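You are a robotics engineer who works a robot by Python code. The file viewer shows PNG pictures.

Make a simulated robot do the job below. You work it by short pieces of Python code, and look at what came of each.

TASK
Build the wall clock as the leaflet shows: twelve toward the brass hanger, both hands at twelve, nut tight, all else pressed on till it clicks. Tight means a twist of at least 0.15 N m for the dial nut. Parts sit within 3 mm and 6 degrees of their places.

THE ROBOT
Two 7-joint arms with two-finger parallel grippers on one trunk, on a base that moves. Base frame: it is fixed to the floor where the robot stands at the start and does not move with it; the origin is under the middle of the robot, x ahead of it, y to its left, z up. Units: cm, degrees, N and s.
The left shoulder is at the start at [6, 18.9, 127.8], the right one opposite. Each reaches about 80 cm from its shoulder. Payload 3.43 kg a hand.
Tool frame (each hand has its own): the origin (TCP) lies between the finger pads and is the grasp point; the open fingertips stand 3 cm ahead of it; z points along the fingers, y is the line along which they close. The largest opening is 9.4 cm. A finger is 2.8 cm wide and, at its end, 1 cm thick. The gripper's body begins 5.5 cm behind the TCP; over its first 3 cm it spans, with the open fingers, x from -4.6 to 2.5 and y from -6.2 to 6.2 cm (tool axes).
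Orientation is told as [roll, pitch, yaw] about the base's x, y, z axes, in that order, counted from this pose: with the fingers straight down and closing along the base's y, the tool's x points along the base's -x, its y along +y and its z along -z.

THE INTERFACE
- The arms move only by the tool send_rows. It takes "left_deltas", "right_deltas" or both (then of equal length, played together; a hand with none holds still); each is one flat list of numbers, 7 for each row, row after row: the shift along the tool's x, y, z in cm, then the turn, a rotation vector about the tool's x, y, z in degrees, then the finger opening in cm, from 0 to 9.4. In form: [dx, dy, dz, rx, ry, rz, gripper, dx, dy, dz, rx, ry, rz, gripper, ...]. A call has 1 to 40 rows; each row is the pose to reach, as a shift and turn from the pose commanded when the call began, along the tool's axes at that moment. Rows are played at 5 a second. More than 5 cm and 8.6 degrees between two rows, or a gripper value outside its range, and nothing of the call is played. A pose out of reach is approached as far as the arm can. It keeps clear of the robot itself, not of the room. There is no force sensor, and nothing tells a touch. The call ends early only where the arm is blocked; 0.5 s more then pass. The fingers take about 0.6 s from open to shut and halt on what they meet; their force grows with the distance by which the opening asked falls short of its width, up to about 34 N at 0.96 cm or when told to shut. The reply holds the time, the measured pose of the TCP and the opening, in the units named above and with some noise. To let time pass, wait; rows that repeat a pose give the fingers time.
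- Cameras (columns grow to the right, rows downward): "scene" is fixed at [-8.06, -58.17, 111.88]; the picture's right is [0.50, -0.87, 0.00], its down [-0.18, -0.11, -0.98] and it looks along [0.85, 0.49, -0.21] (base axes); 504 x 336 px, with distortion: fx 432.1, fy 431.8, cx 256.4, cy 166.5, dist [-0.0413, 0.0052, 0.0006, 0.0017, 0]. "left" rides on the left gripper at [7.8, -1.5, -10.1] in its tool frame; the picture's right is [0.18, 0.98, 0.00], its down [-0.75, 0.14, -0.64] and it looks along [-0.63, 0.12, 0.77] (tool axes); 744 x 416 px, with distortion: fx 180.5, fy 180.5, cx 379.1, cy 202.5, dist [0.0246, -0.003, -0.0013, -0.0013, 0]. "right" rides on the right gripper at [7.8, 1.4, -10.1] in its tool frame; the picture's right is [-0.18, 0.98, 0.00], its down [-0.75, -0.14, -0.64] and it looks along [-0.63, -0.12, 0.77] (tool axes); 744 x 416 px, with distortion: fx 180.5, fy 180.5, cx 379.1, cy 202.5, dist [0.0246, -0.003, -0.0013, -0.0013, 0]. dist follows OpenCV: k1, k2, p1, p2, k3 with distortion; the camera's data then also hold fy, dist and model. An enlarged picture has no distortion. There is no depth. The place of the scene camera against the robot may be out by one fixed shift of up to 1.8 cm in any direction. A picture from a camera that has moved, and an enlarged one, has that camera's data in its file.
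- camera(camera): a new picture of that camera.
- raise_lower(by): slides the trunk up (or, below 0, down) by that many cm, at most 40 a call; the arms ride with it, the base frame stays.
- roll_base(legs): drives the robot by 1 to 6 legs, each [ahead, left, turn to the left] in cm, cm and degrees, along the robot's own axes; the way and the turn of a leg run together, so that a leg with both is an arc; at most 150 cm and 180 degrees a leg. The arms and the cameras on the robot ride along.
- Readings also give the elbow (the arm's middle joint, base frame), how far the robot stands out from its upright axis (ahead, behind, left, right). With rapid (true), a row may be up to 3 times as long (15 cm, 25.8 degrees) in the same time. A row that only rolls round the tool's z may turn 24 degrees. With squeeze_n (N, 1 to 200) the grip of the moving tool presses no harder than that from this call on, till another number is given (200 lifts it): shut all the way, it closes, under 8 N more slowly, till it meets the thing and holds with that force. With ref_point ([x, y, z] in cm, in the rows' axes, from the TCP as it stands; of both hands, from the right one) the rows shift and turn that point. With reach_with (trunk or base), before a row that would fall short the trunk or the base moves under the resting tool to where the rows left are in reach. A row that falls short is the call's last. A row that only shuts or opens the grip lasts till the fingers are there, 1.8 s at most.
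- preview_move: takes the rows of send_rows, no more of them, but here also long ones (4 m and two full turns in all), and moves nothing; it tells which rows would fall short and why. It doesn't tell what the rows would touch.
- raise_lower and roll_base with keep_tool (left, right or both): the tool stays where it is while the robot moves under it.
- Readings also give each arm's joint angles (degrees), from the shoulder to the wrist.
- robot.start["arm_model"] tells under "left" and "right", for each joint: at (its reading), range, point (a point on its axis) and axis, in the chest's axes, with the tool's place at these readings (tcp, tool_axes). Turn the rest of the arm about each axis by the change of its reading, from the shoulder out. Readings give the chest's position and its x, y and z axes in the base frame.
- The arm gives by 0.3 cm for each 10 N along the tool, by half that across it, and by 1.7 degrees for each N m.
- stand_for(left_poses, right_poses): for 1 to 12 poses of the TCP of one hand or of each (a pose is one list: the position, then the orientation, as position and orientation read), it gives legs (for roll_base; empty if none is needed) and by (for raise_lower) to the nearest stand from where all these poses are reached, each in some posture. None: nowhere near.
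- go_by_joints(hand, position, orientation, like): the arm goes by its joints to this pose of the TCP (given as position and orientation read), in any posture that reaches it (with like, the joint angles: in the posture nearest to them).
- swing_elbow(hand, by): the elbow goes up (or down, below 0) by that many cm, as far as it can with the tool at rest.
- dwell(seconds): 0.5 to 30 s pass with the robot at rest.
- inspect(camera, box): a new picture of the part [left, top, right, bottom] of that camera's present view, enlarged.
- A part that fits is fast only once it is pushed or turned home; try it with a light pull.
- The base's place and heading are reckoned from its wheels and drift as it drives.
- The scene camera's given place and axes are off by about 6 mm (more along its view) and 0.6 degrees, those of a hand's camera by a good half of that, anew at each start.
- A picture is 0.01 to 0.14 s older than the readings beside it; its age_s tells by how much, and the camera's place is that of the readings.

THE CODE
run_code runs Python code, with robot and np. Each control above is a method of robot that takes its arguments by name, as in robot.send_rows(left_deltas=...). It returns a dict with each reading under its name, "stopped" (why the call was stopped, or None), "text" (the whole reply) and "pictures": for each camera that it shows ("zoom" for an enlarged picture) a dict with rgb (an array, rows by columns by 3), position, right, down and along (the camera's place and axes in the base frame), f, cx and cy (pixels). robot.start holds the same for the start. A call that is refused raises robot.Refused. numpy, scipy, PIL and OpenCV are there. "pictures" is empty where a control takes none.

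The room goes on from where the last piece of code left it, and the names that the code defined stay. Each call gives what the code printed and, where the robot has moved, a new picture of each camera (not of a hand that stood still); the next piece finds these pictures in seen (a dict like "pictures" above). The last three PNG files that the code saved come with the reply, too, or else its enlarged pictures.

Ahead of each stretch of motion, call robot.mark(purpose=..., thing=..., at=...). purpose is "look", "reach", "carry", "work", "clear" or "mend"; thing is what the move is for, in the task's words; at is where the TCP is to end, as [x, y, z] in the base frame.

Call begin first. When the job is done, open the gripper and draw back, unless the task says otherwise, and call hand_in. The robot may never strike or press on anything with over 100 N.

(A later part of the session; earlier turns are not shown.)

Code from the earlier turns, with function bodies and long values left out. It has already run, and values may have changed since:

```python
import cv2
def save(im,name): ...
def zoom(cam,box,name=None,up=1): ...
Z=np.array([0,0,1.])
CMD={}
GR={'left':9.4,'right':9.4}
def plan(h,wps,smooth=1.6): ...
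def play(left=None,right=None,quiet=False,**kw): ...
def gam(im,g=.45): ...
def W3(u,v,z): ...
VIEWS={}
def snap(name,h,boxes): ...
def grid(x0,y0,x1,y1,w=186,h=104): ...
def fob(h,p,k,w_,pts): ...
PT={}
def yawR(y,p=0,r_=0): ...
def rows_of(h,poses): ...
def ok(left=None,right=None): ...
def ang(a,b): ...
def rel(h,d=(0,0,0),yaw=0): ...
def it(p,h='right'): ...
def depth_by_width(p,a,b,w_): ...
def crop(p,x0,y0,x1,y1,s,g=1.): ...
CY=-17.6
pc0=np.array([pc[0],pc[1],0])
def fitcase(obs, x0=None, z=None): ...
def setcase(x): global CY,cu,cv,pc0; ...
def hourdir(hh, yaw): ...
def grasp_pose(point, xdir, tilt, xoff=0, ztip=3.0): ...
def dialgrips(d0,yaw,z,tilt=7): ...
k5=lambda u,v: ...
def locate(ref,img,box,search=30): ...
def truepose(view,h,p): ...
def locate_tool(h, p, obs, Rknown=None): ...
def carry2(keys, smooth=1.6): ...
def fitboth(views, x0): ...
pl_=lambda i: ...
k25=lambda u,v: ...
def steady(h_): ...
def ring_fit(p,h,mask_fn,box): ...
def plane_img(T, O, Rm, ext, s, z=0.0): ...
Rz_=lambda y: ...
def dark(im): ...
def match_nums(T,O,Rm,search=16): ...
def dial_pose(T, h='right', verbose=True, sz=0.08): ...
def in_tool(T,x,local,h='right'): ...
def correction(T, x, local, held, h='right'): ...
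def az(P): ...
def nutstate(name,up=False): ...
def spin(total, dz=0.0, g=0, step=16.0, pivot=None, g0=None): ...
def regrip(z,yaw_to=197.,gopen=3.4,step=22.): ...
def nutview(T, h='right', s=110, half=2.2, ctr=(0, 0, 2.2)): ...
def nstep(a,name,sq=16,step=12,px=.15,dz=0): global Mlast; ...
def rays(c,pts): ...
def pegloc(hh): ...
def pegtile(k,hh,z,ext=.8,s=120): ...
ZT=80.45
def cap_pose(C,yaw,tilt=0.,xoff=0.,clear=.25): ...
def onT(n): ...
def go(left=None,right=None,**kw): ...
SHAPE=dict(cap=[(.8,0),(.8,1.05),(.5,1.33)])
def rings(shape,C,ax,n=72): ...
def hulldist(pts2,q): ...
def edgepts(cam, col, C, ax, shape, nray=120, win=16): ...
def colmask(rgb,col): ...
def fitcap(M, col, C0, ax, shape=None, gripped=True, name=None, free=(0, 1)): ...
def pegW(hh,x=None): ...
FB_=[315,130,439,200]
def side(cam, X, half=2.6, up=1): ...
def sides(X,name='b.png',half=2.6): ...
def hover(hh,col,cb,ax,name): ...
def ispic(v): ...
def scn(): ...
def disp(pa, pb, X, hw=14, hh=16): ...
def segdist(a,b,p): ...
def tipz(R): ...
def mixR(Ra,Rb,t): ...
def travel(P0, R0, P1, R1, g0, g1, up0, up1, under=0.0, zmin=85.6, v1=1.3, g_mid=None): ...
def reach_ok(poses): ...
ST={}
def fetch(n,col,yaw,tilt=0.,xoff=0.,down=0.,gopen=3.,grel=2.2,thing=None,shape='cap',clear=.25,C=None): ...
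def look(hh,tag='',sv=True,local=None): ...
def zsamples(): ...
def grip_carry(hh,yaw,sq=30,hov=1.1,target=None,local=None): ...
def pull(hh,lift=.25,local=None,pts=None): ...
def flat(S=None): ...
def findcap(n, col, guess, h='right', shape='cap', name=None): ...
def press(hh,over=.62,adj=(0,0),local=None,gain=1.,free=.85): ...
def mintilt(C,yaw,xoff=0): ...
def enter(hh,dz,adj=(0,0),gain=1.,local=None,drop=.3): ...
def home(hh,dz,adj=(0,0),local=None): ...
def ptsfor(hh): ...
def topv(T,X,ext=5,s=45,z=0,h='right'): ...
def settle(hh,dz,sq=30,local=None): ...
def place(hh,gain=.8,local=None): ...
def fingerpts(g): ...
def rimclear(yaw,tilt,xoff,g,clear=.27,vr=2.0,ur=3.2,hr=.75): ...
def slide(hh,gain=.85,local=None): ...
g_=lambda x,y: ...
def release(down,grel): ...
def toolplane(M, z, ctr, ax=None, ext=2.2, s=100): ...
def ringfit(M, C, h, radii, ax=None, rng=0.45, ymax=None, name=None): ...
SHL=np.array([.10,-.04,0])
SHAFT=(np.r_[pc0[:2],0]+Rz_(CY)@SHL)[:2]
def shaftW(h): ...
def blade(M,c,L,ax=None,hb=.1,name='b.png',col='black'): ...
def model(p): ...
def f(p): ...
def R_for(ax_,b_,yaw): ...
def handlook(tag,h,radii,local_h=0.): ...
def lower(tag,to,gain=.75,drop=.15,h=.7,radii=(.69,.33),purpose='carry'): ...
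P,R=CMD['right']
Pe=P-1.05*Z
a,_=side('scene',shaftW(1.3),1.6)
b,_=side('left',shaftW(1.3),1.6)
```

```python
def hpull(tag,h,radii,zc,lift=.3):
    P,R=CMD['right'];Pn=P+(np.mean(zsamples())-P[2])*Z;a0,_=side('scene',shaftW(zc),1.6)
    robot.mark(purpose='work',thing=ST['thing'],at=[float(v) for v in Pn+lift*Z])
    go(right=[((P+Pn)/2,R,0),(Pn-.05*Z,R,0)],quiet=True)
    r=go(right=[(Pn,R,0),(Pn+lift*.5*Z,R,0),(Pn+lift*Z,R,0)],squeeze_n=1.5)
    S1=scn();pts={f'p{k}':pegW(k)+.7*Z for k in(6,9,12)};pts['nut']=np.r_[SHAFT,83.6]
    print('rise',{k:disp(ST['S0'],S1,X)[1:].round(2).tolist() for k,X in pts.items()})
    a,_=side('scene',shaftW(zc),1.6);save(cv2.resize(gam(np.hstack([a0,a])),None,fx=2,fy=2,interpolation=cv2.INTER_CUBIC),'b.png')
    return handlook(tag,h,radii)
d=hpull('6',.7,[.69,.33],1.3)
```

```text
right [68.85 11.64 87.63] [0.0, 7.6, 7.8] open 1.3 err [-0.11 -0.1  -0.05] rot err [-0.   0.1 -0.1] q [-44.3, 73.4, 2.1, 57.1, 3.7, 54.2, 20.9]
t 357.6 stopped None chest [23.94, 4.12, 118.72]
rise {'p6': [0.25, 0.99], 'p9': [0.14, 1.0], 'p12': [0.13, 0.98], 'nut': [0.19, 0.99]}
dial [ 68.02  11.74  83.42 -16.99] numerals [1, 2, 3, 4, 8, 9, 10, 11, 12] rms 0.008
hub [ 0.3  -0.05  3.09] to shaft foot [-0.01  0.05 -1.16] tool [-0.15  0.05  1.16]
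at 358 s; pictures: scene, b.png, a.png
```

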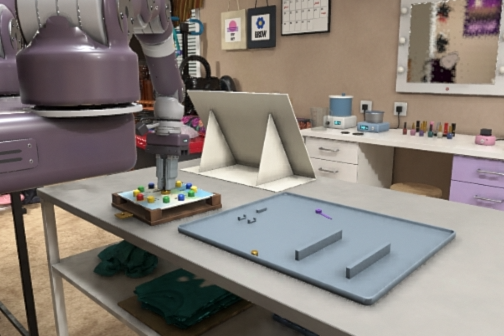

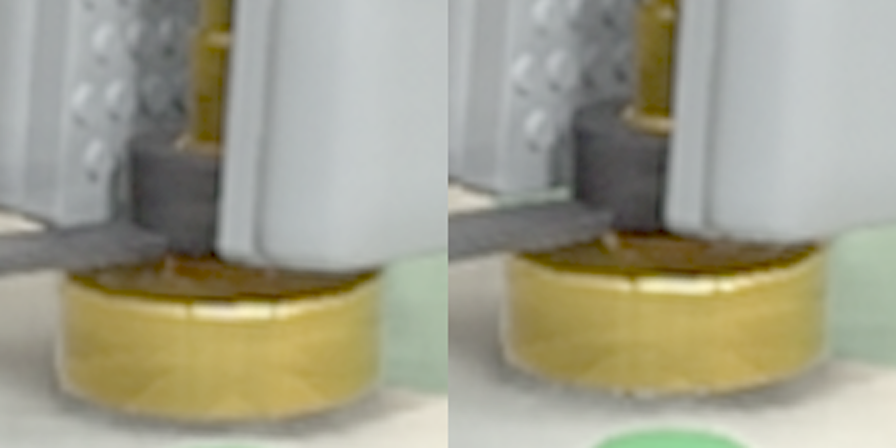

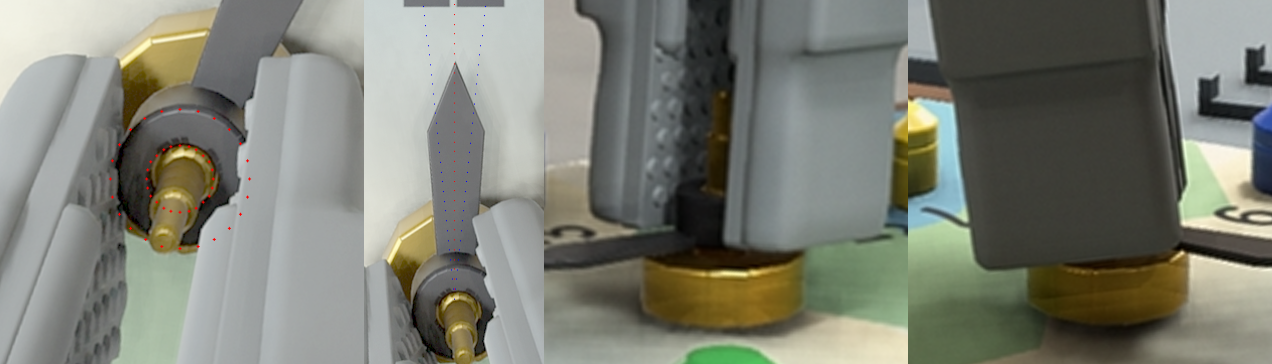

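```python
HUBM=np.array([81.77,-22.33,ZT])
Pg,Rg=cap_pose(HUBM,56.5,3.5,.3,.07)
P,R=CMD['right'];P0=P-.28*Z
CMD['right']=(P0,R);GR['right']=2.4;w=travel(P0,R,Pg,Rg,2.4,2.5,3.3,2.)
w[1]=(w[1][0]+.9*Z,)+w[1][1:];rows=plan('right',w);CMD['right']=(P,R);GR['right']=0
for p,R_,g in rows[:6]: t=p+R_@[0,0,3.];print((t-shaftW(3.25)).round(2),end=' ')
assert ok(right=[(P0,R,0)]+rows)
release(.28,2.4)
ST.update(thing='minute hand',ax=Rg.T@Z,L=5.5)
robot.mark(purpose='reach',thing='minute hand',at=[float(v) for v in Pg]);r=go(right=rows);flat()
zs=zsamples();M=[zoom('right',b) for b in([315,130,439,200],[305,75,429,145])];c0=Rg.T@(HUBM-Pg)
c=ringfit(M,c0,.7,[.69,.25],ax=ST['ax'],name='a.png');print(c0.round(2),c.round(2),np.round(np.array(zs)-Pg[2],2))
im=toolplane(M,.1,c+np.array([2.5,0,0])+2.5*np.tan(np.radians(3.5))*np.array([0,0,-1.]),ST['ax'],ext=3.5,s=60).copy();im[::5,im.shape[1]//2]=(255,0,0);save(im,'b.png')
a,_=side('scene',shaftW(1.3)+hourdir(12,CY),3.);b,_=side('left',shaftW(1.3)+hourdir(12,CY),3.);save(gam(np.hstack([a,b])),'c.png')
```

```text
[ 0.32 -0.03 -1.54] [ 0.32 -0.03 -0.23] [ 0.57 -0.65  1.13] [ 1.5  -3.02  2.05] [ 2.84 -6.41  2.31] [  4.32 -10.14   2.1 ] right [ 81.86 -22.19  83.56] [0.0, -3.3, 56.4] open 2.39 err [ 0.03  0.04 -0.03] rot err [-0.2  0.1 -0.1] q [-5.6, 89.1, -2.2, 37.0, 3.7, 54.6, -66.3]
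t 362.0 stopped None chest [23.97, 4.06, 118.74]
dial since the press {'p1': [-0.02, -0.02, 0.95], 'p4': [nan, nan, 0.0], 'p7': [-0.01, -0.01, 0.99], 'p10': [-0.03, -0.01, 0.98], 'nut': [0.0, -0.01, 0.95]}
[ 0.31 -0.    3.13] [0.31 0.12 3.13] [-0.03 -0.09]
at 362 s; pictures: scene, right, a.png, b.png, c.png
```

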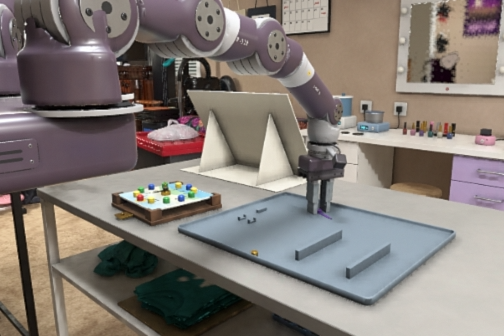

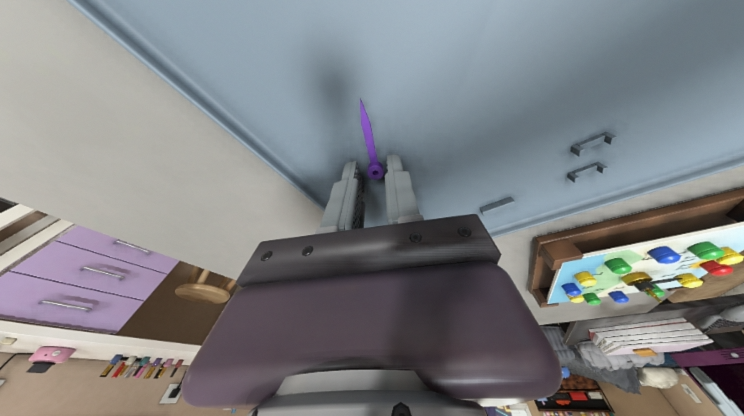

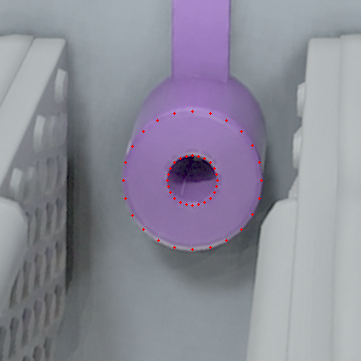

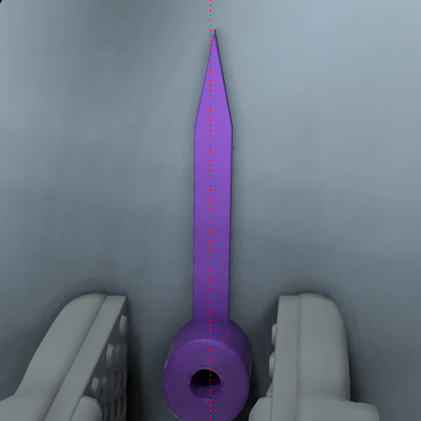

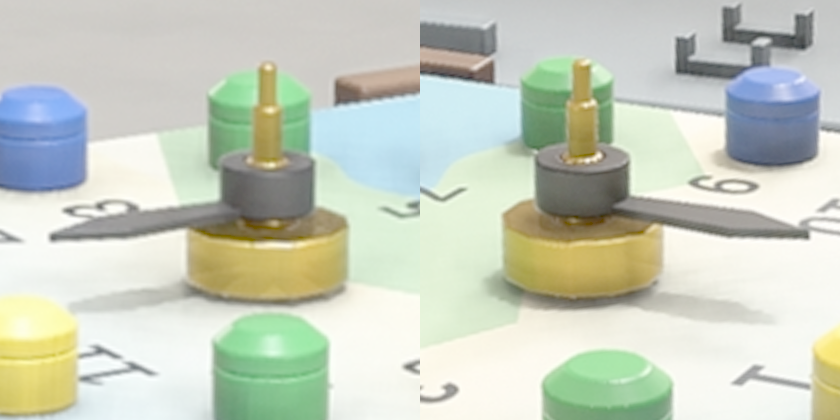

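```python
P,R=CMD['right']
robot.mark(purpose='reach',thing='minute hand',at=[float(v) for v in P])
r=play(right=[(P,R,0)]*2,squeeze_n=30);zs+=zsamples();dz=.8*(np.mean(zs)-P[2]);print(dz)
M=[zoom('right',b) for b in([315,130,439,200],[305,75,429,145])]
c=ringfit(M,np.array([.31,0,3.13])-dz*ST['ax'],.7,[.69,.25],ax=ST['ax'],ymax=(-.55,.3));print(c.round(2));ST['cb']=c
im=toolplane(M,.1,c+np.array([2.5,0,0])+2.5*np.tan(np.radians(3.5))*np.array([0,0,-1.]),ST['ax'],ext=3.5,s=60).copy();im[::5,im.shape[1]//2]=(255,0,0);save(im,'b.png')
Rp=Rz_(CY-56.5)@R;Ph=shaftW(3.8)-Rp@c
rows=plan('right',travel(P,R,Ph,Rp,0,0,2.2,.7,under=.2))
robot.mark(purpose='carry',thing='minute hand',at=[float(v) for v in Ph]);r=go(right=rows)
d=handlook('7',.7,[.69,.25])
```

```text
right [ 81.87 -22.21  83.57] [0.2, -3.1, 56.5] open 1.31 err [ 0.04  0.02 -0.02] rot err [-0.2  0.4  0. ] q [-5.6, 89.6, -2.5, 36.4, 3.5, 55.2, -66.1]
t 363.0 stopped None chest [23.97, 4.06, 118.74]
-0.033619606044578636
[ 0.27 -0.01  3.1 ]
right [68.44 11.69 90.07] [0.1, -3.2, -16.8] open 1.31 err [ 0.11 -0.01 -0.04] rot err [0.2 0.3 0.1] q [-46.7, 59.3, 11.4, 68.3, -3.9, 38.9, 53.2]
t 366.3 stopped None chest [24.04, 4.23, 118.73]
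dial [ 68.02  11.71  83.03 -16.69] numerals [1, 2, 3, 4, 8, 9, 10, 11, 12] rms 0.001
hub [0.28 0.   3.1 ] to shaft foot [-0.12 -0.07 -3.77] tool [ 0.32 -0.1   3.76]
at 366 s; pictures: scene, right, b.png, a.png
```

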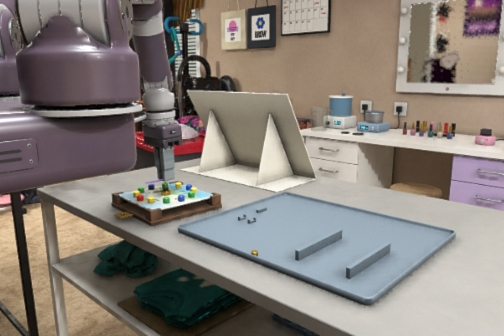

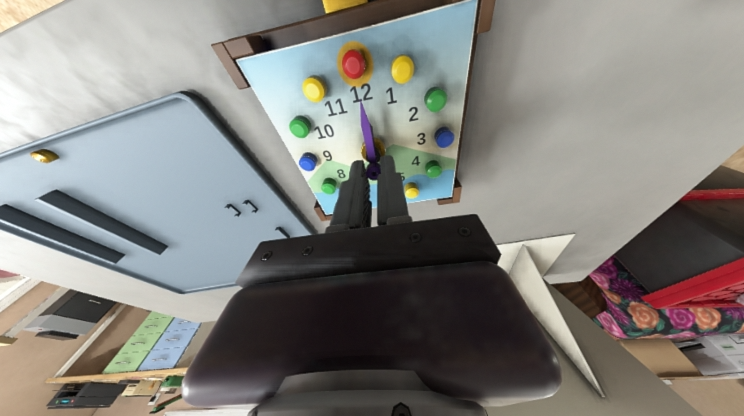

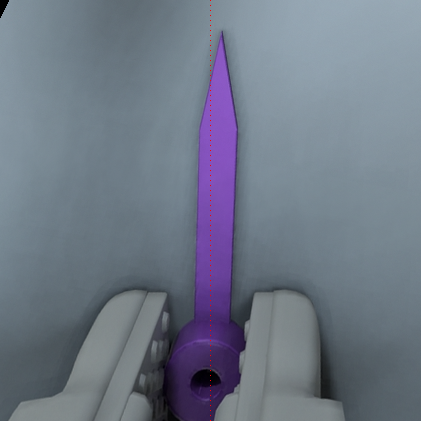

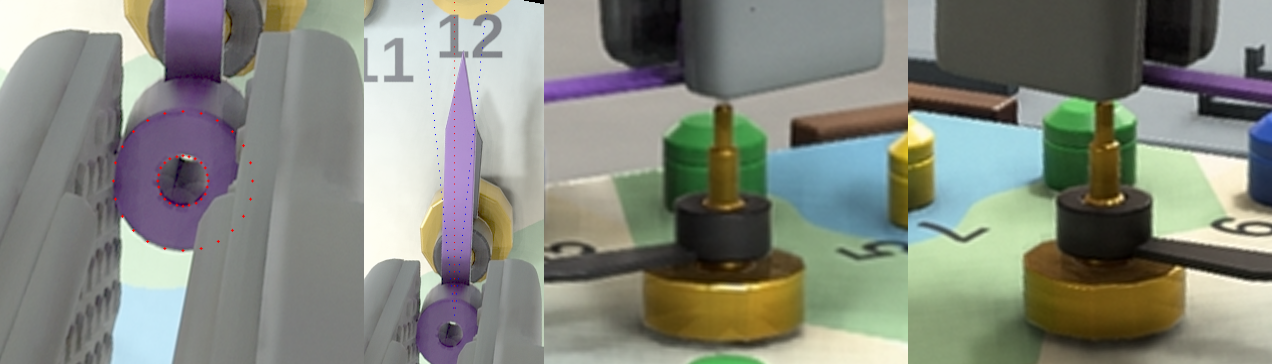

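```python
def lower(tag,to,gain=.75,drop=.15,h=.7,radii=(.69,.25),turn=0.,purpose='carry'):
    P,R=CMD['right'];d=ST['d'];R1=Rz_(turn)@R;P1=P+R@ST['cb']-R1@ST['cb']+gain*np.r_[d[:2],0];Pe=P1+(d[2]+to)*Z
    robot.mark(purpose=purpose,thing=ST['thing'],at=[float(v) for v in Pe])
    r=go(right=plan('right',[(P1-drop*Z,R1,0,.25),(Pe,R1,0,.35)]));return handlook(tag,h,list(radii))
d=lower('8',2.95,gain=.55,drop=.2,turn=1.9)
```

```text
right [68.31 11.53 89.33] [-0.1, -3.1, -15.0] open 1.31 err [ 0.04 -0.13  0.04] rot err [ 0.   0.4 -0.1] q [-46.6, 60.0, 11.8, 68.2, -3.8, 38.0, 51.3]
t 367.5 stopped None chest [24.03, 4.25, 118.73]
dial [ 68.16  11.69  83.22 -16.72] numerals [1, 2, 3, 4, 8, 9, 10, 11, 12] rms 0.002
hub [ 0.28 -0.01  3.1 ] to shaft foot [ 0.02  0.08 -2.98] tool [0.18 0.09 2.97]
at 368 s; pictures: scene, right, a.png
```

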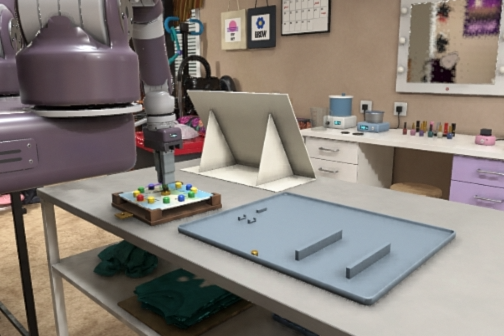

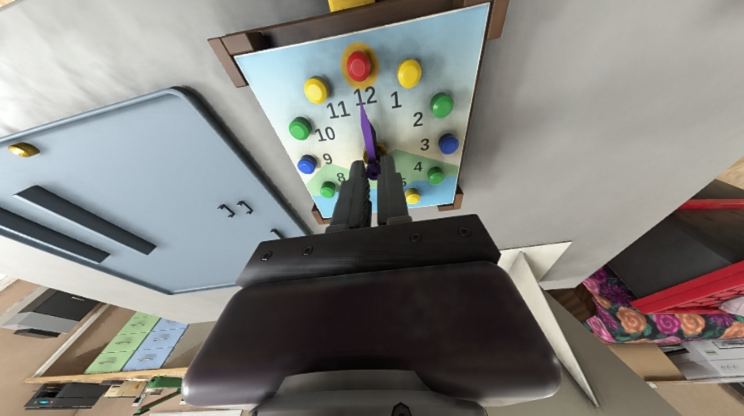

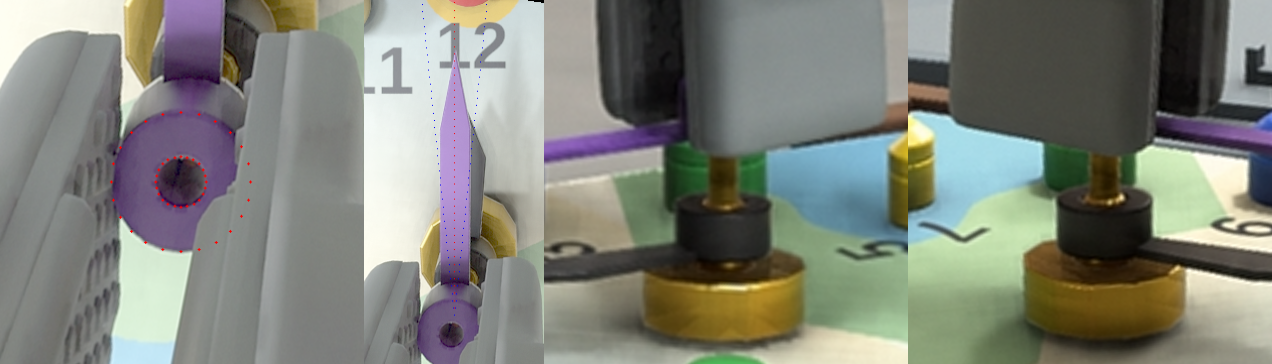

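```python
d=lower('9',2.35,gain=.45,drop=.1)
```

```text
right [68.32 11.64 88.59] [-0.2, -3.1, -15.0] open 1.31 err [ 0.04 -0.06 -0.07] rot err [-0.1  0.4 -0.1] q [-46.7, 61.1, 11.8, 67.3, -3.9, 37.8, 51.5]
t 368.6 stopped None chest [24.02, 4.24, 118.73]
dial [ 67.93  11.73  83.16 -16.76] numerals [1, 2, 3, 4, 9, 10, 11, 12] rms 0.002
hub [ 0.28 -0.01  3.1 ] to shaft foot [ 0.01 -0.05 -2.29] tool [ 0.12 -0.05  2.29]
at 369 s; pictures: scene, right, a.png
```

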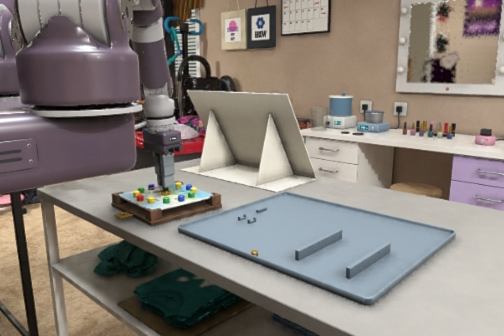

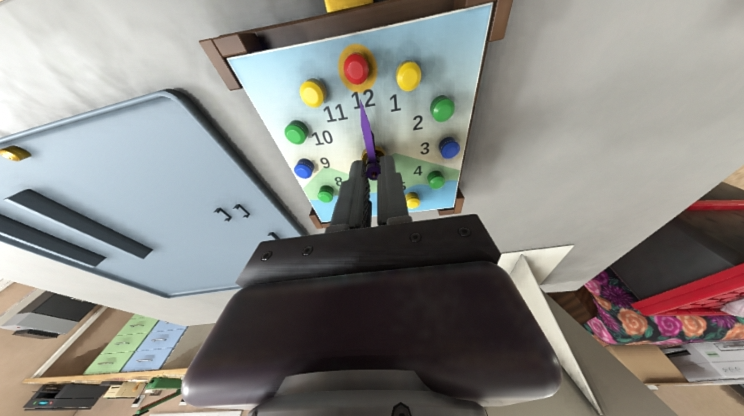

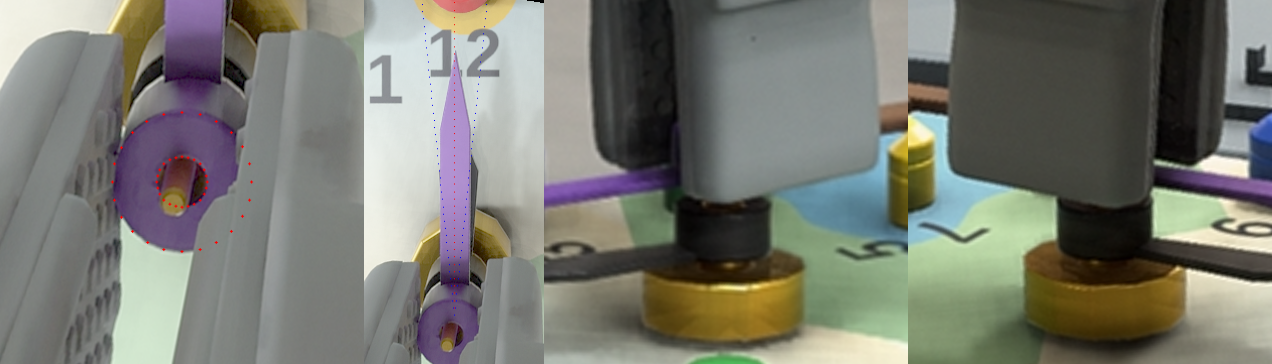

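```python
P,R=CMD['right'];Pe=P-1.0*Z
robot.mark(purpose='work',thing='minute hand',at=[float(v) for v in Pe])
r=go(right=plan('right',[(Pe,None,0,.28)]));d=handlook('10',.7,[.69,.25]);ST['S0']=scn();im0=cv2.imread('a.png')
if d[2]>-2.06:
    d=hpull('11',.7,[.69,.25],2.0,lift=.28);cv2.imwrite('a.png',np.vstack([im0,cv2.imread('a.png')]))
```

```text
right [68.27 11.66 88.37] [0.1, -3.4, -15.1] open 1.31 err [-0.01 -0.04  0.71] rot err [ 0.1  0.1 -0.1] q [-46.7, 61.7, 11.9, 66.8, -3.9, 37.3, 51.6]
t 369.9 stopped None chest [23.78, 4.06, 118.81]
dial [ 68.09  11.79  83.23 -16.85] numerals [1, 2, 3, 4, 9, 10, 11, 12] rms 0.001
hub [ 0.28 -0.01  3.1 ] to shaft foot [ 0.03 -0.01 -1.98] tool [ 0.09 -0.01  1.98]
right [68.21 11.68 88.56] [-0.1, -3.2, -15.1] open 1.37 err [-0.07 -0.02 -0.07] rot err [-0.   0.3 -0.2] q [-46.8, 61.0, 11.9, 67.3, -4.0, 37.6, 51.8]
t 371.5 stopped None chest [24.01, 4.25, 118.73]
rise {'p6': [0.33, 0.98], 'p9': [0.39, 0.99], 'p12': [0.27, 0.99], 'nut': [0.3, 0.99]}
dial [ 68.05  11.75  83.51 -16.63] numerals [1, 2, 3, 4, 9, 10, 11, 12] rms 0.014
hub [0.28 0.   3.1 ] to shaft foot [ 0.02 -0.06 -2.01] tool [ 0.09 -0.05  2.01]
at 371 s; pictures: scene, b.png, a.png
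```

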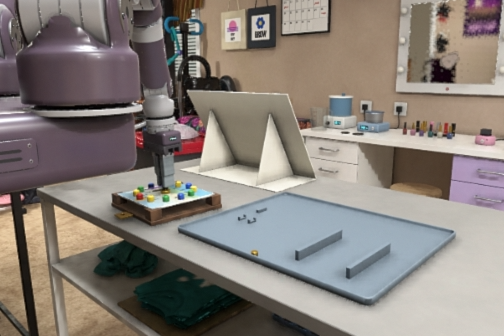

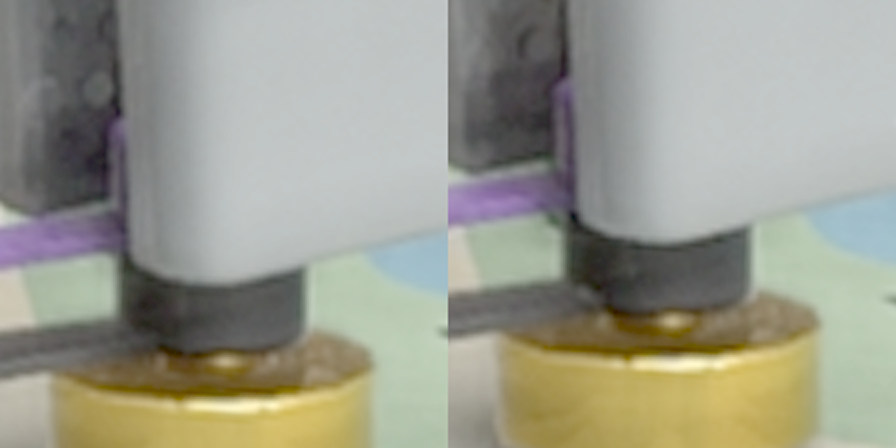

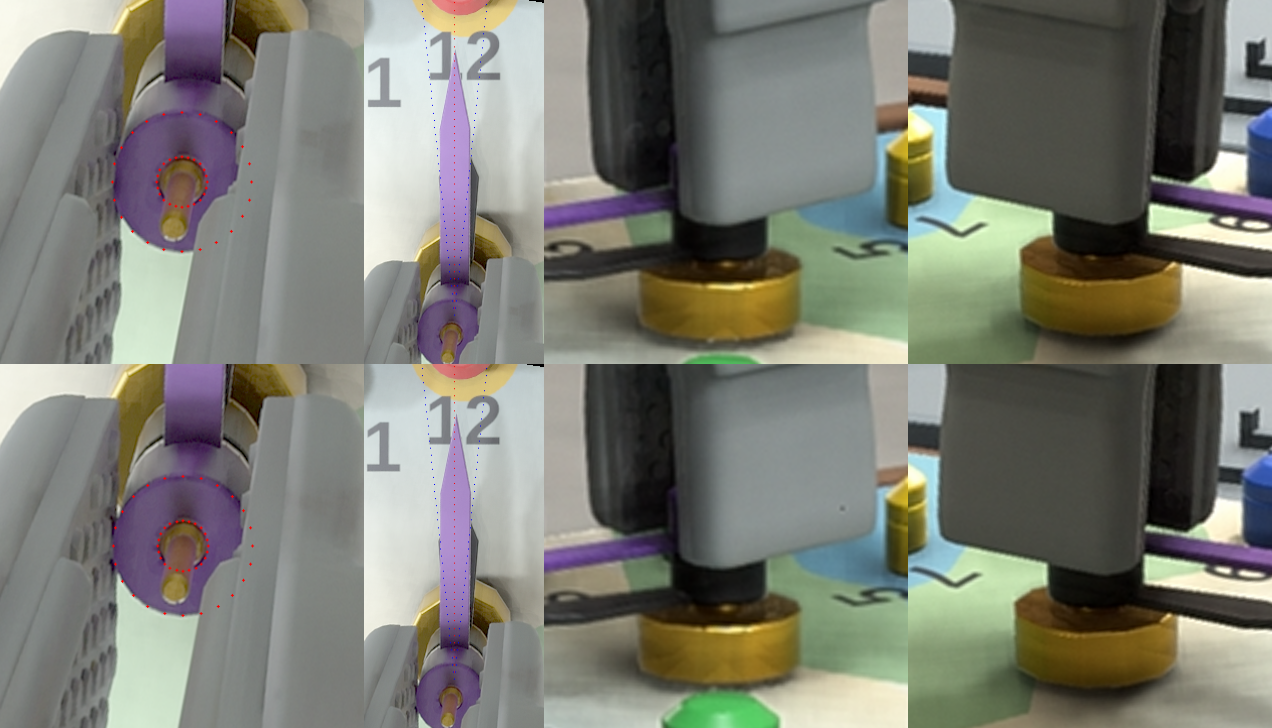

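```python
SHAPE['brass']=[(.645,0),(.645,.84),(.45,.95),(.22,1.01)]
PT['brass']=W3(56.98,-9.42,81.4)
Cb=onT('brass');Pg,Rg=cap_pose(Cb,-12.7,0,.66,.22);Ps=Pg+.95*Z
P,R=CMD['right'];P0=P-.36*Z
CMD['right']=(P0,R);GR['right']=2.4;w=travel(P0,R,Ps,Rg,2.4,2.5,2.5,1.5)
w[1]=(w[1][0]+.9*Z,)+w[1][1:];rows=plan('right',w);CMD['right']=(P,R);GR['right']=0
for p,R_,g in rows[:6]: t=p+R_@[0,0,3.];print((t-shaftW(3.25)).round(2),end=' ')
assert ok(right=[(P0,R,0)]+rows)
release(.36,2.4)
ST.update(thing='brass end cap',ax=Rg.T@Z,col='brass',shape=SHAPE['brass'])
robot.mark(purpose='reach',thing='brass end cap',at=[float(v) for v in Ps]);r=go(right=rows);flat()
c0=Rg.T@(Cb-Ps);M=zoom('right',FB_)
c,nq,res=fitcap(M,'brass',c0,ST['ax'],shape=SHAPE['brass'],gripped=False,name='a.png');print(c0.round(2),c.round(2),nq,res,ringfit(M,c0,.84,[.645],name='b.png').round(2));ST['cb']=c
a,_=side('scene',shaftW(1.8)+2*hourdir(12,CY),3.8);b,_=side('left',shaftW(1.8)+2*hourdir(12,CY),3.8);save(gam(np.hstack([a,b]))[100:430],'c.png')
```

```text
[ 0.2  -0.06 -0.69] [ 0.15 -0.18  0.58] [-0.49 -1.67  1.74] [-1.77 -4.68  2.31] [-3.28 -8.23  2.25] [ -4.85 -11.91   2.01] right [ 54.17 -21.92  84.68] [0.0, 0.1, -12.7] open 2.41 err [ 0.01 -0.05  0.06] rot err [ 0.   0.1 -0. ] q [-1.1, 39.1, 35.5, 105.9, -4.1, -0.5, 4.7]
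t 375.8 stopped None chest [23.91, 4.07, 119.11]
dial since the press {'p1': [0.01, -0.0, 0.9], 'p4': [nan, nan, 0.0], 'p7': [0.02, 0.0, 0.99], 'p10': [-0.02, -0.0, 0.96], 'nut': [-0.0, 0.01, 0.99]}
[ 0.66 -0.    4.17] [ 0.7  -0.08  4.17] 118 1.001925936262694 [ 0.7  -0.08  4.17]
at 376 s; pictures: scene, right, a.png, b.png, c.png
```

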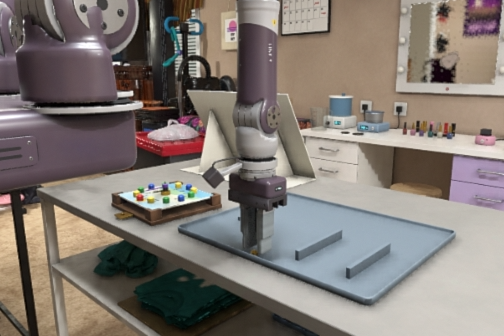

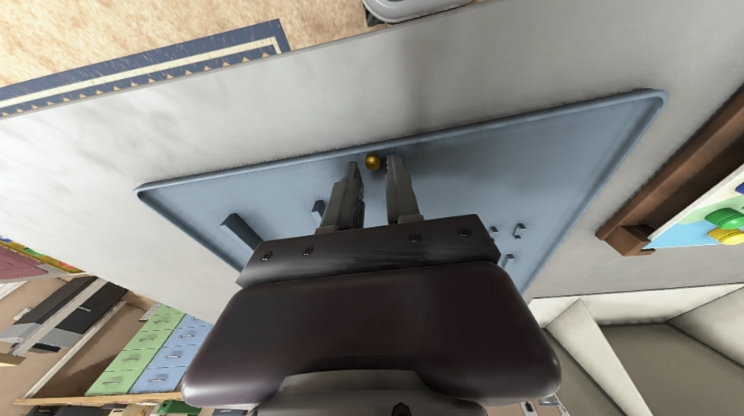

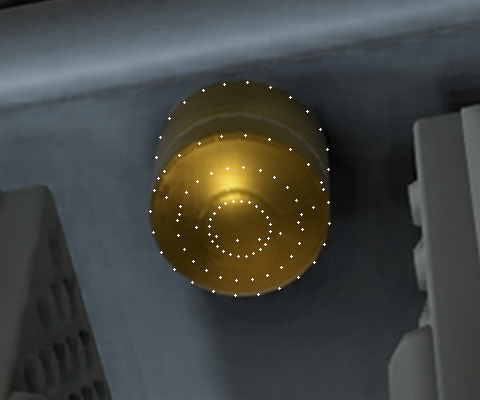

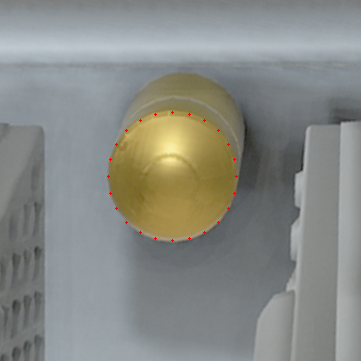

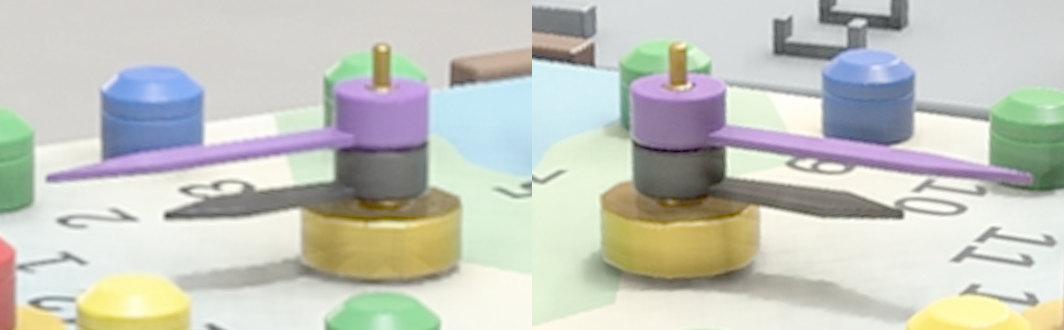

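```python
P,R=CMD['right'];Pg=P-.98*Z+R@[.04,-.04,0]
robot.mark(purpose='reach',thing='brass end cap',at=[float(v) for v in Pg])
r=go(right=plan('right',[(Pg,None,None,.6)]));zs=zsamples()
c=ringfit(zoom('right',FB_),[.68,0,3.19],.84,[.645]);print(c.round(2))
assert c[0]<1.0 and abs(c[1])<.35
r=play(right=[(Pg,R,0)]*2,squeeze_n=30);zs+=zsamples();dz=.8*(np.mean(zs)-Pg[2]);print(np.round(np.array(zs)-Pg[2],2))
M=zoom('right',FB_);c=ringfit(M,[c[0],0,3.19+dz],.84,[.645],ymax=(-.55,.3),name='b.png');print(c.round(2),fitcap(M,'brass',c,ST['ax'],shape=SHAPE['brass']));ST['cb']=c;ST['L']=5.5
setcase([68.08,11.76,-16.8]);SHAFT=(np.r_[pc0[:2],0]+Rz_(CY)@SHL)[:2]
Rp=yawR(35);Ph=shaftW(3.75)-Rp@c
rows=plan('right',travel(Pg,R,Ph,Rp,0,0,2.2,.7,under=.3))
robot.mark(purpose='carry',thing='brass end cap',at=[float(v) for v in Ph]);r=go(right=rows)
def endlook(tag):
    T=snap('e'+tag,'right',grid(230,10,530,245));x=dial_pose(T,sz=.3);M=zoom('right',FB_)
    c=ringfit(M,ST['cb'],.84,[.645],ax=ST['ax'],rng=.2,ymax=(-.55,.3),name='a.png');ST['cb']=c
    d=correction(T,x,SHL,c);ST.update(x=x,d=d);print('cap',c.round(2),'to shaft foot',d.round(2),'tool',(CMD['right'][1].T@d).round(2))
    m=cv2.cvtColor(cv2.imread('a.png'),cv2.COLOR_BGR2RGB);X=shaftW(3.2)
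    save(np.hstack([cv2.resize(m,(448,448))]+[cv2.resize(gam(side(k,X,1.6)[0]),(448,448),interpolation=cv2.INTER_CUBIC) for k in('scene','left')]),'a.png');return d
d=endlook('1')
```

```text
right [ 54.06 -21.88  83.69] [0.0, 0.1, -12.7] open 2.41 err [-0.05  0.02  0.05] rot err [ 0.   0.1 -0. ] q [-1.0, 39.2, 38.8, 102.8, -2.4, -0.7, 2.8]
t 376.8 stopped None chest [23.91, 4.08, 119.11]
[ 0.65 -0.02  3.19]
right [ 54.09 -21.85  83.71] [-0.1, 0.3, -12.7] open 1.21 err [-0.02  0.05  0.07] rot err [-0.   0.3  0. ] q [-1.1, 38.9, 39.1, 102.4, -2.1, -0.3, 2.6]
t 377.7 stopped None chest [23.91, 4.08, 119.11]
[ 0.05 -0.04  0.07  0.02]
[ 0.59 -0.04  3.21] (array([ 0.58899969, -0.07091423,  3.20917354]), 41, 1.0135987645298314)
right [68.47 12.07 90.27] [0.1, 0.2, 34.8] open 1.21 err [-0.15  0.01  0.11] rot err [-0.   0.2 -0.2] q [-46.0, 60.5, 13.3, 62.5, 0.0, 43.8, -2.2]
t 380.8 stopped None chest [23.91, 4.18, 119.07]
dial [ 68.13  11.79  83.13 -16.94] numerals [1, 2, 3, 7, 8, 9, 10, 11, 12] rms 0.001
cap [ 0.6  -0.02  3.21] to shaft foot [ 0.22  0.06 -3.77] tool [-0.21 -0.08  3.77]
at 381 s; pictures: scene, right, b.png, a.png
```

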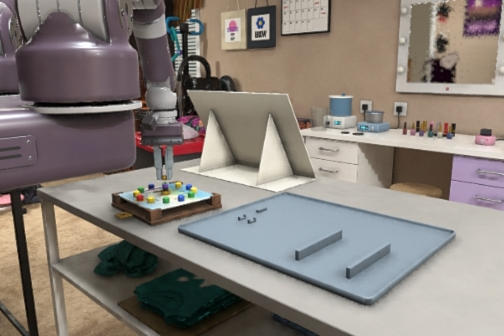

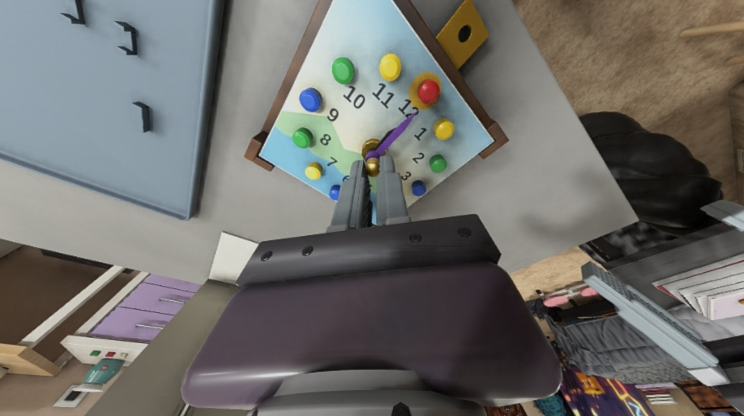

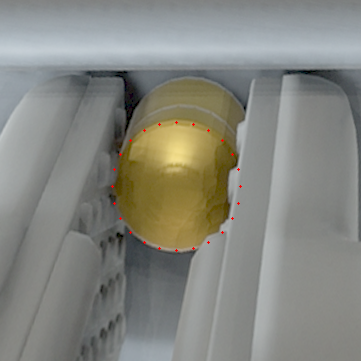

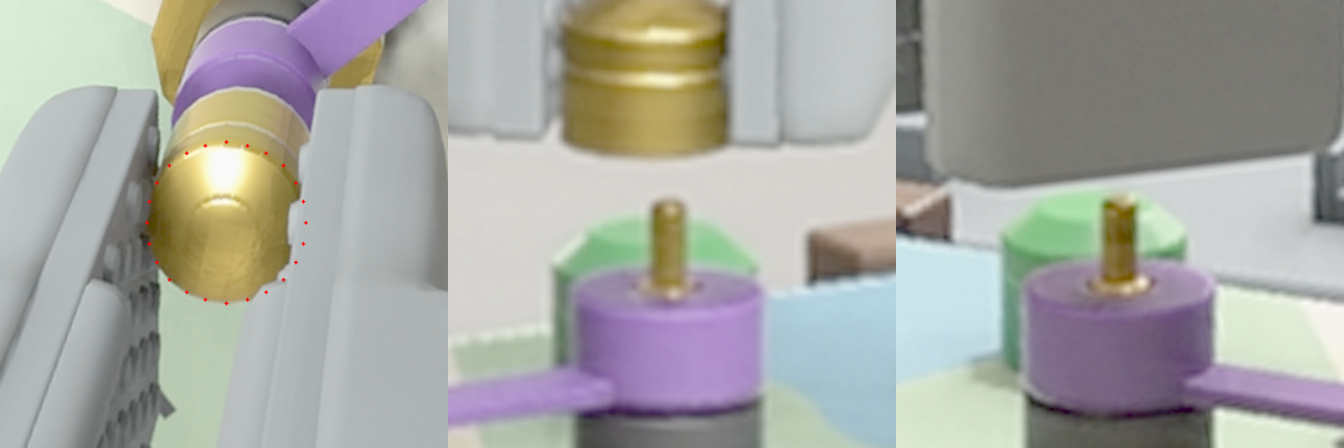

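```python
P,R=CMD['right'];P1=P+.72*np.r_[d[:2],0];Pe=P1+(d[2]+3.03)*Z
robot.mark(purpose='carry',thing='brass end cap',at=[float(v) for v in Pe])
r=go(right=plan('right',[(P1-.2*Z,None,0,.25),(Pe,None,0,.3)]));d=endlook('2')
```

```text
right [68.82 12.12 89.54] [0.0, 0.3, 34.9] open 1.21 err [0.04 0.01 0.12] rot err [-0.2  0.2 -0.1] q [-45.7, 62.4, 12.8, 60.8, 0.1, 44.1, -2.4]
t 382.1 stopped None chest [23.9, 4.19, 119.07]
dial [ 68.15  11.8   83.2  -16.88] numerals [1, 2, 3, 7, 8, 9, 10, 11, 12] rms 0.002
cap [ 0.6  -0.02  3.21] to shaft foot [-0.1   0.   -2.97] tool [0.08 0.06 2.97]
at 382 s; pictures: scene, right, a.png
```

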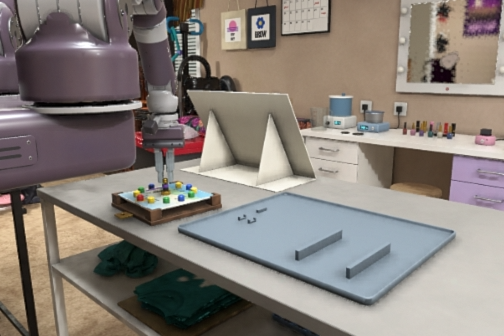

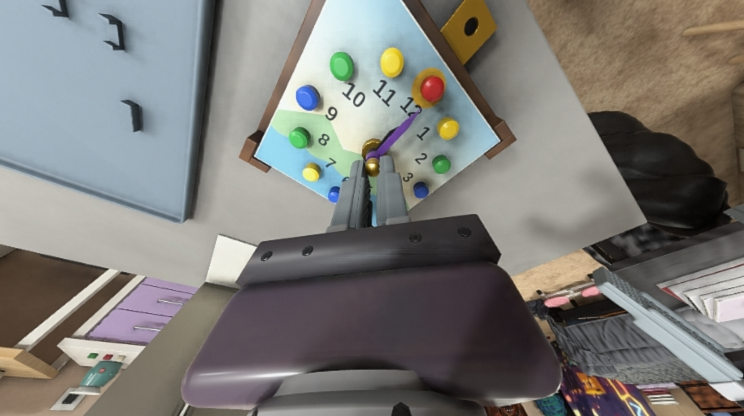

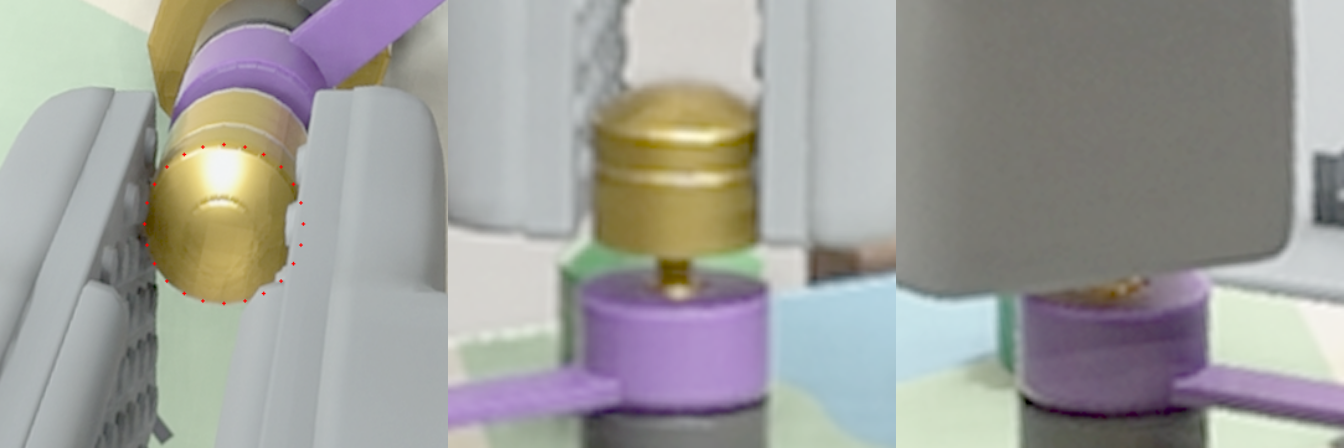

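```python
P,R=CMD['right'];Pe=P+[-.05,0,-.98]
robot.mark(purpose='work',thing='brass end cap',at=[float(v) for v in Pe])
r=go(right=plan('right',[(P+[-.05,0,-.2],None,0,.25),(Pe,None,0,.28)]));d=endlook('3');ST['S0']=scn()
```

```text
right [68.89 12.07 89.07] [-0.1, 0.2, 34.9] open 1.22 err [ 0.16 -0.04  0.63] rot err [-0.2  0.1 -0.1] q [-45.8, 63.1, 12.8, 60.3, -0.1, 43.9, -2.2]
t 383.5 stopped None chest [23.76, 4.21, 119.08]
dial [ 68.11  11.85  83.18 -16.99] numerals [1, 2, 3, 7, 8, 9, 10, 11, 12] rms 0.001
cap [ 0.58 -0.03  3.21] to shaft foot [-0.08 -0.02 -2.64] tool [0.08 0.03 2.64]
at 383 s; pictures: scene, right, a.png
```

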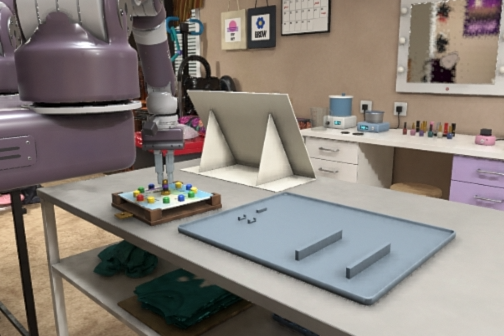

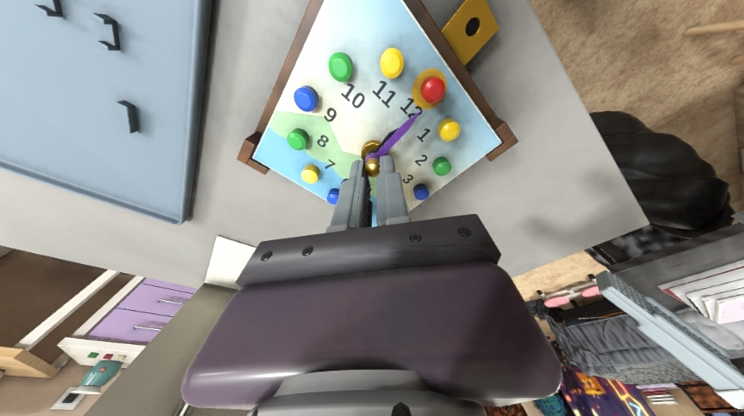

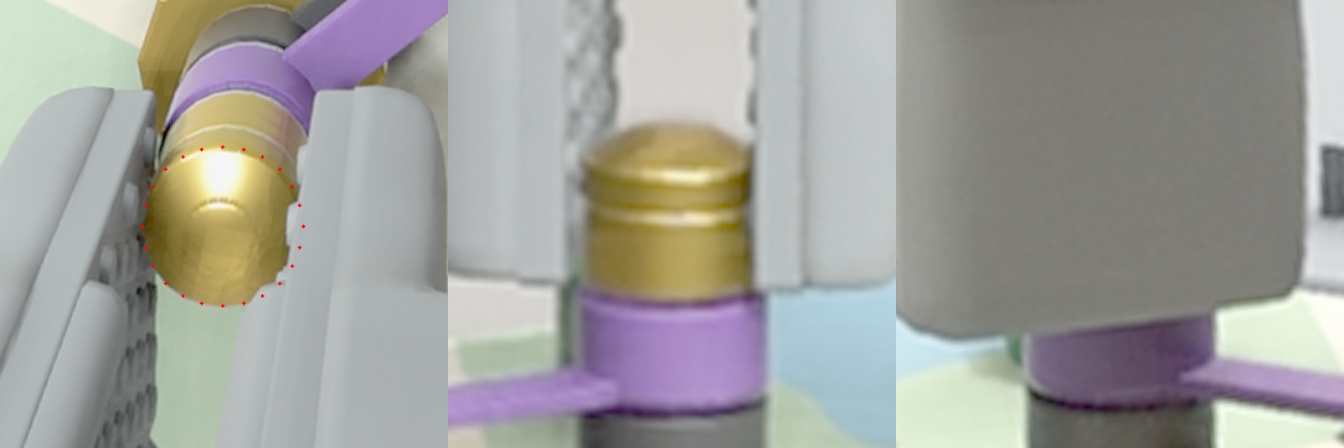

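```python
P,R=CMD['right'];Pn=P+(np.mean(zsamples())-P[2])*Z;lift=.24;im0=cv2.imread('a.png')
robot.mark(purpose='work',thing='brass end cap',at=[float(v) for v in Pn+lift*Z])
go(right=[((P+Pn)/2,R,0),(Pn-.05*Z,R,0)],quiet=True)
r=go(right=[(Pn,R,0),(Pn+lift*.5*Z,R,0),(Pn+lift*Z,R,0)],squeeze_n=1.5)
S1=scn();pts={f'p{k}':pegW(k)+.7*Z for k in(6,9,12)};pts['nut']=np.r_[SHAFT,83.6]
print('rise',{k:disp(ST['S0'],S1,X)[1:].round(2).tolist() for k,X in pts.items()})
d=endlook('4')
```

```text
right [68.72 12.04 89.18] [0.0, 0.3, 34.9] open 1.26 err [-0.01 -0.07 -0.11] rot err [-0.2  0.2 -0.1] q [-45.9, 62.2, 13.2, 61.2, 0.0, 43.5, -2.2]
t 384.9 stopped None chest [23.92, 4.16, 119.08]
rise {'p6': [0.12, 0.99], 'p9': [0.09, 0.99], 'p12': [0.09, 0.98], 'nut': [0.1, 1.0]}
dial [ 67.93  11.82  83.29 -16.89] numerals [1, 2, 3, 7, 8, 9, 10, 11, 12] rms 0.002
cap [ 0.57 -0.04  3.21] to shaft foot [-0.09 -0.02 -2.64] tool [0.08 0.04 2.64]
at 385 s; pictures: scene, a.png
```

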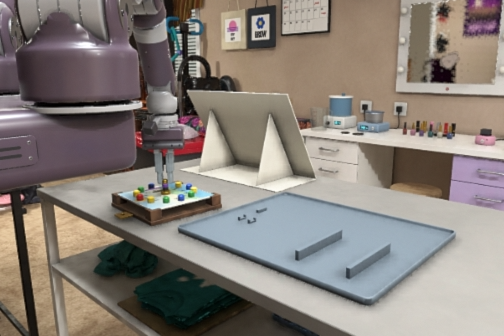

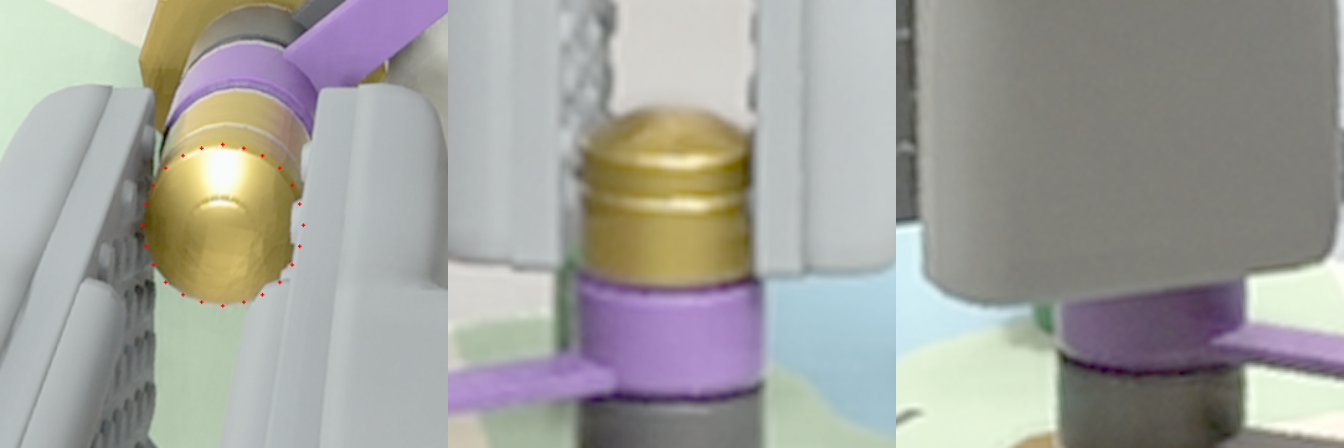

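```python
print({k:PT[k].round(2).tolist() for k in PT if k.startswith('pk') or k.startswith('hm') or k in('bc_e','bc_out','hang','mfl','mbl','mnl')})
ks=['r7','r8','r9','r10','r11','r12','r12b','r13','r14','r24','r26','r27']
def tv(k):
    im,_=nutview(VIEWS[k]['T'],s=46,half=4.,ctr=(1.2,0,2.6));im=gam(im)[20:300].copy();cv2.putText(im,k,(5,20),0,.7,(255,0,0),2);return im
ims=[tv(k) for k in ks];save(np.vstack([np.hstack(ims[i:i+4]) for i in(0,4,8)]),'a.png')
```

```text
{'mbl': [69.56, -24.53, 80.5], 'mfl': [74.56, -26.87, 82.07], 'mnl': [69.56, -24.52, 82.18], 'bc_e': [77.5, 17.24, 83.88], 'bc_out': [80.09, 16.74, 83.44], 'hang': [57.46, 14.14, 80.85], 'hmbl': [71.47, 12.14, 84.53], 'hmfl': [66.16, 13.78, 85.81], 'hmnl': [71.35, 12.14, 86.21], 'pk_a': [64.18, 8.54, 81.68], 'pk_b': [66.14, 14.69, 81.75], 'pk_c': [72.29, 12.75, 81.68], 'pk_d': [70.29, 6.61, 81.73]}
at 385 s; pictures: a.png
```

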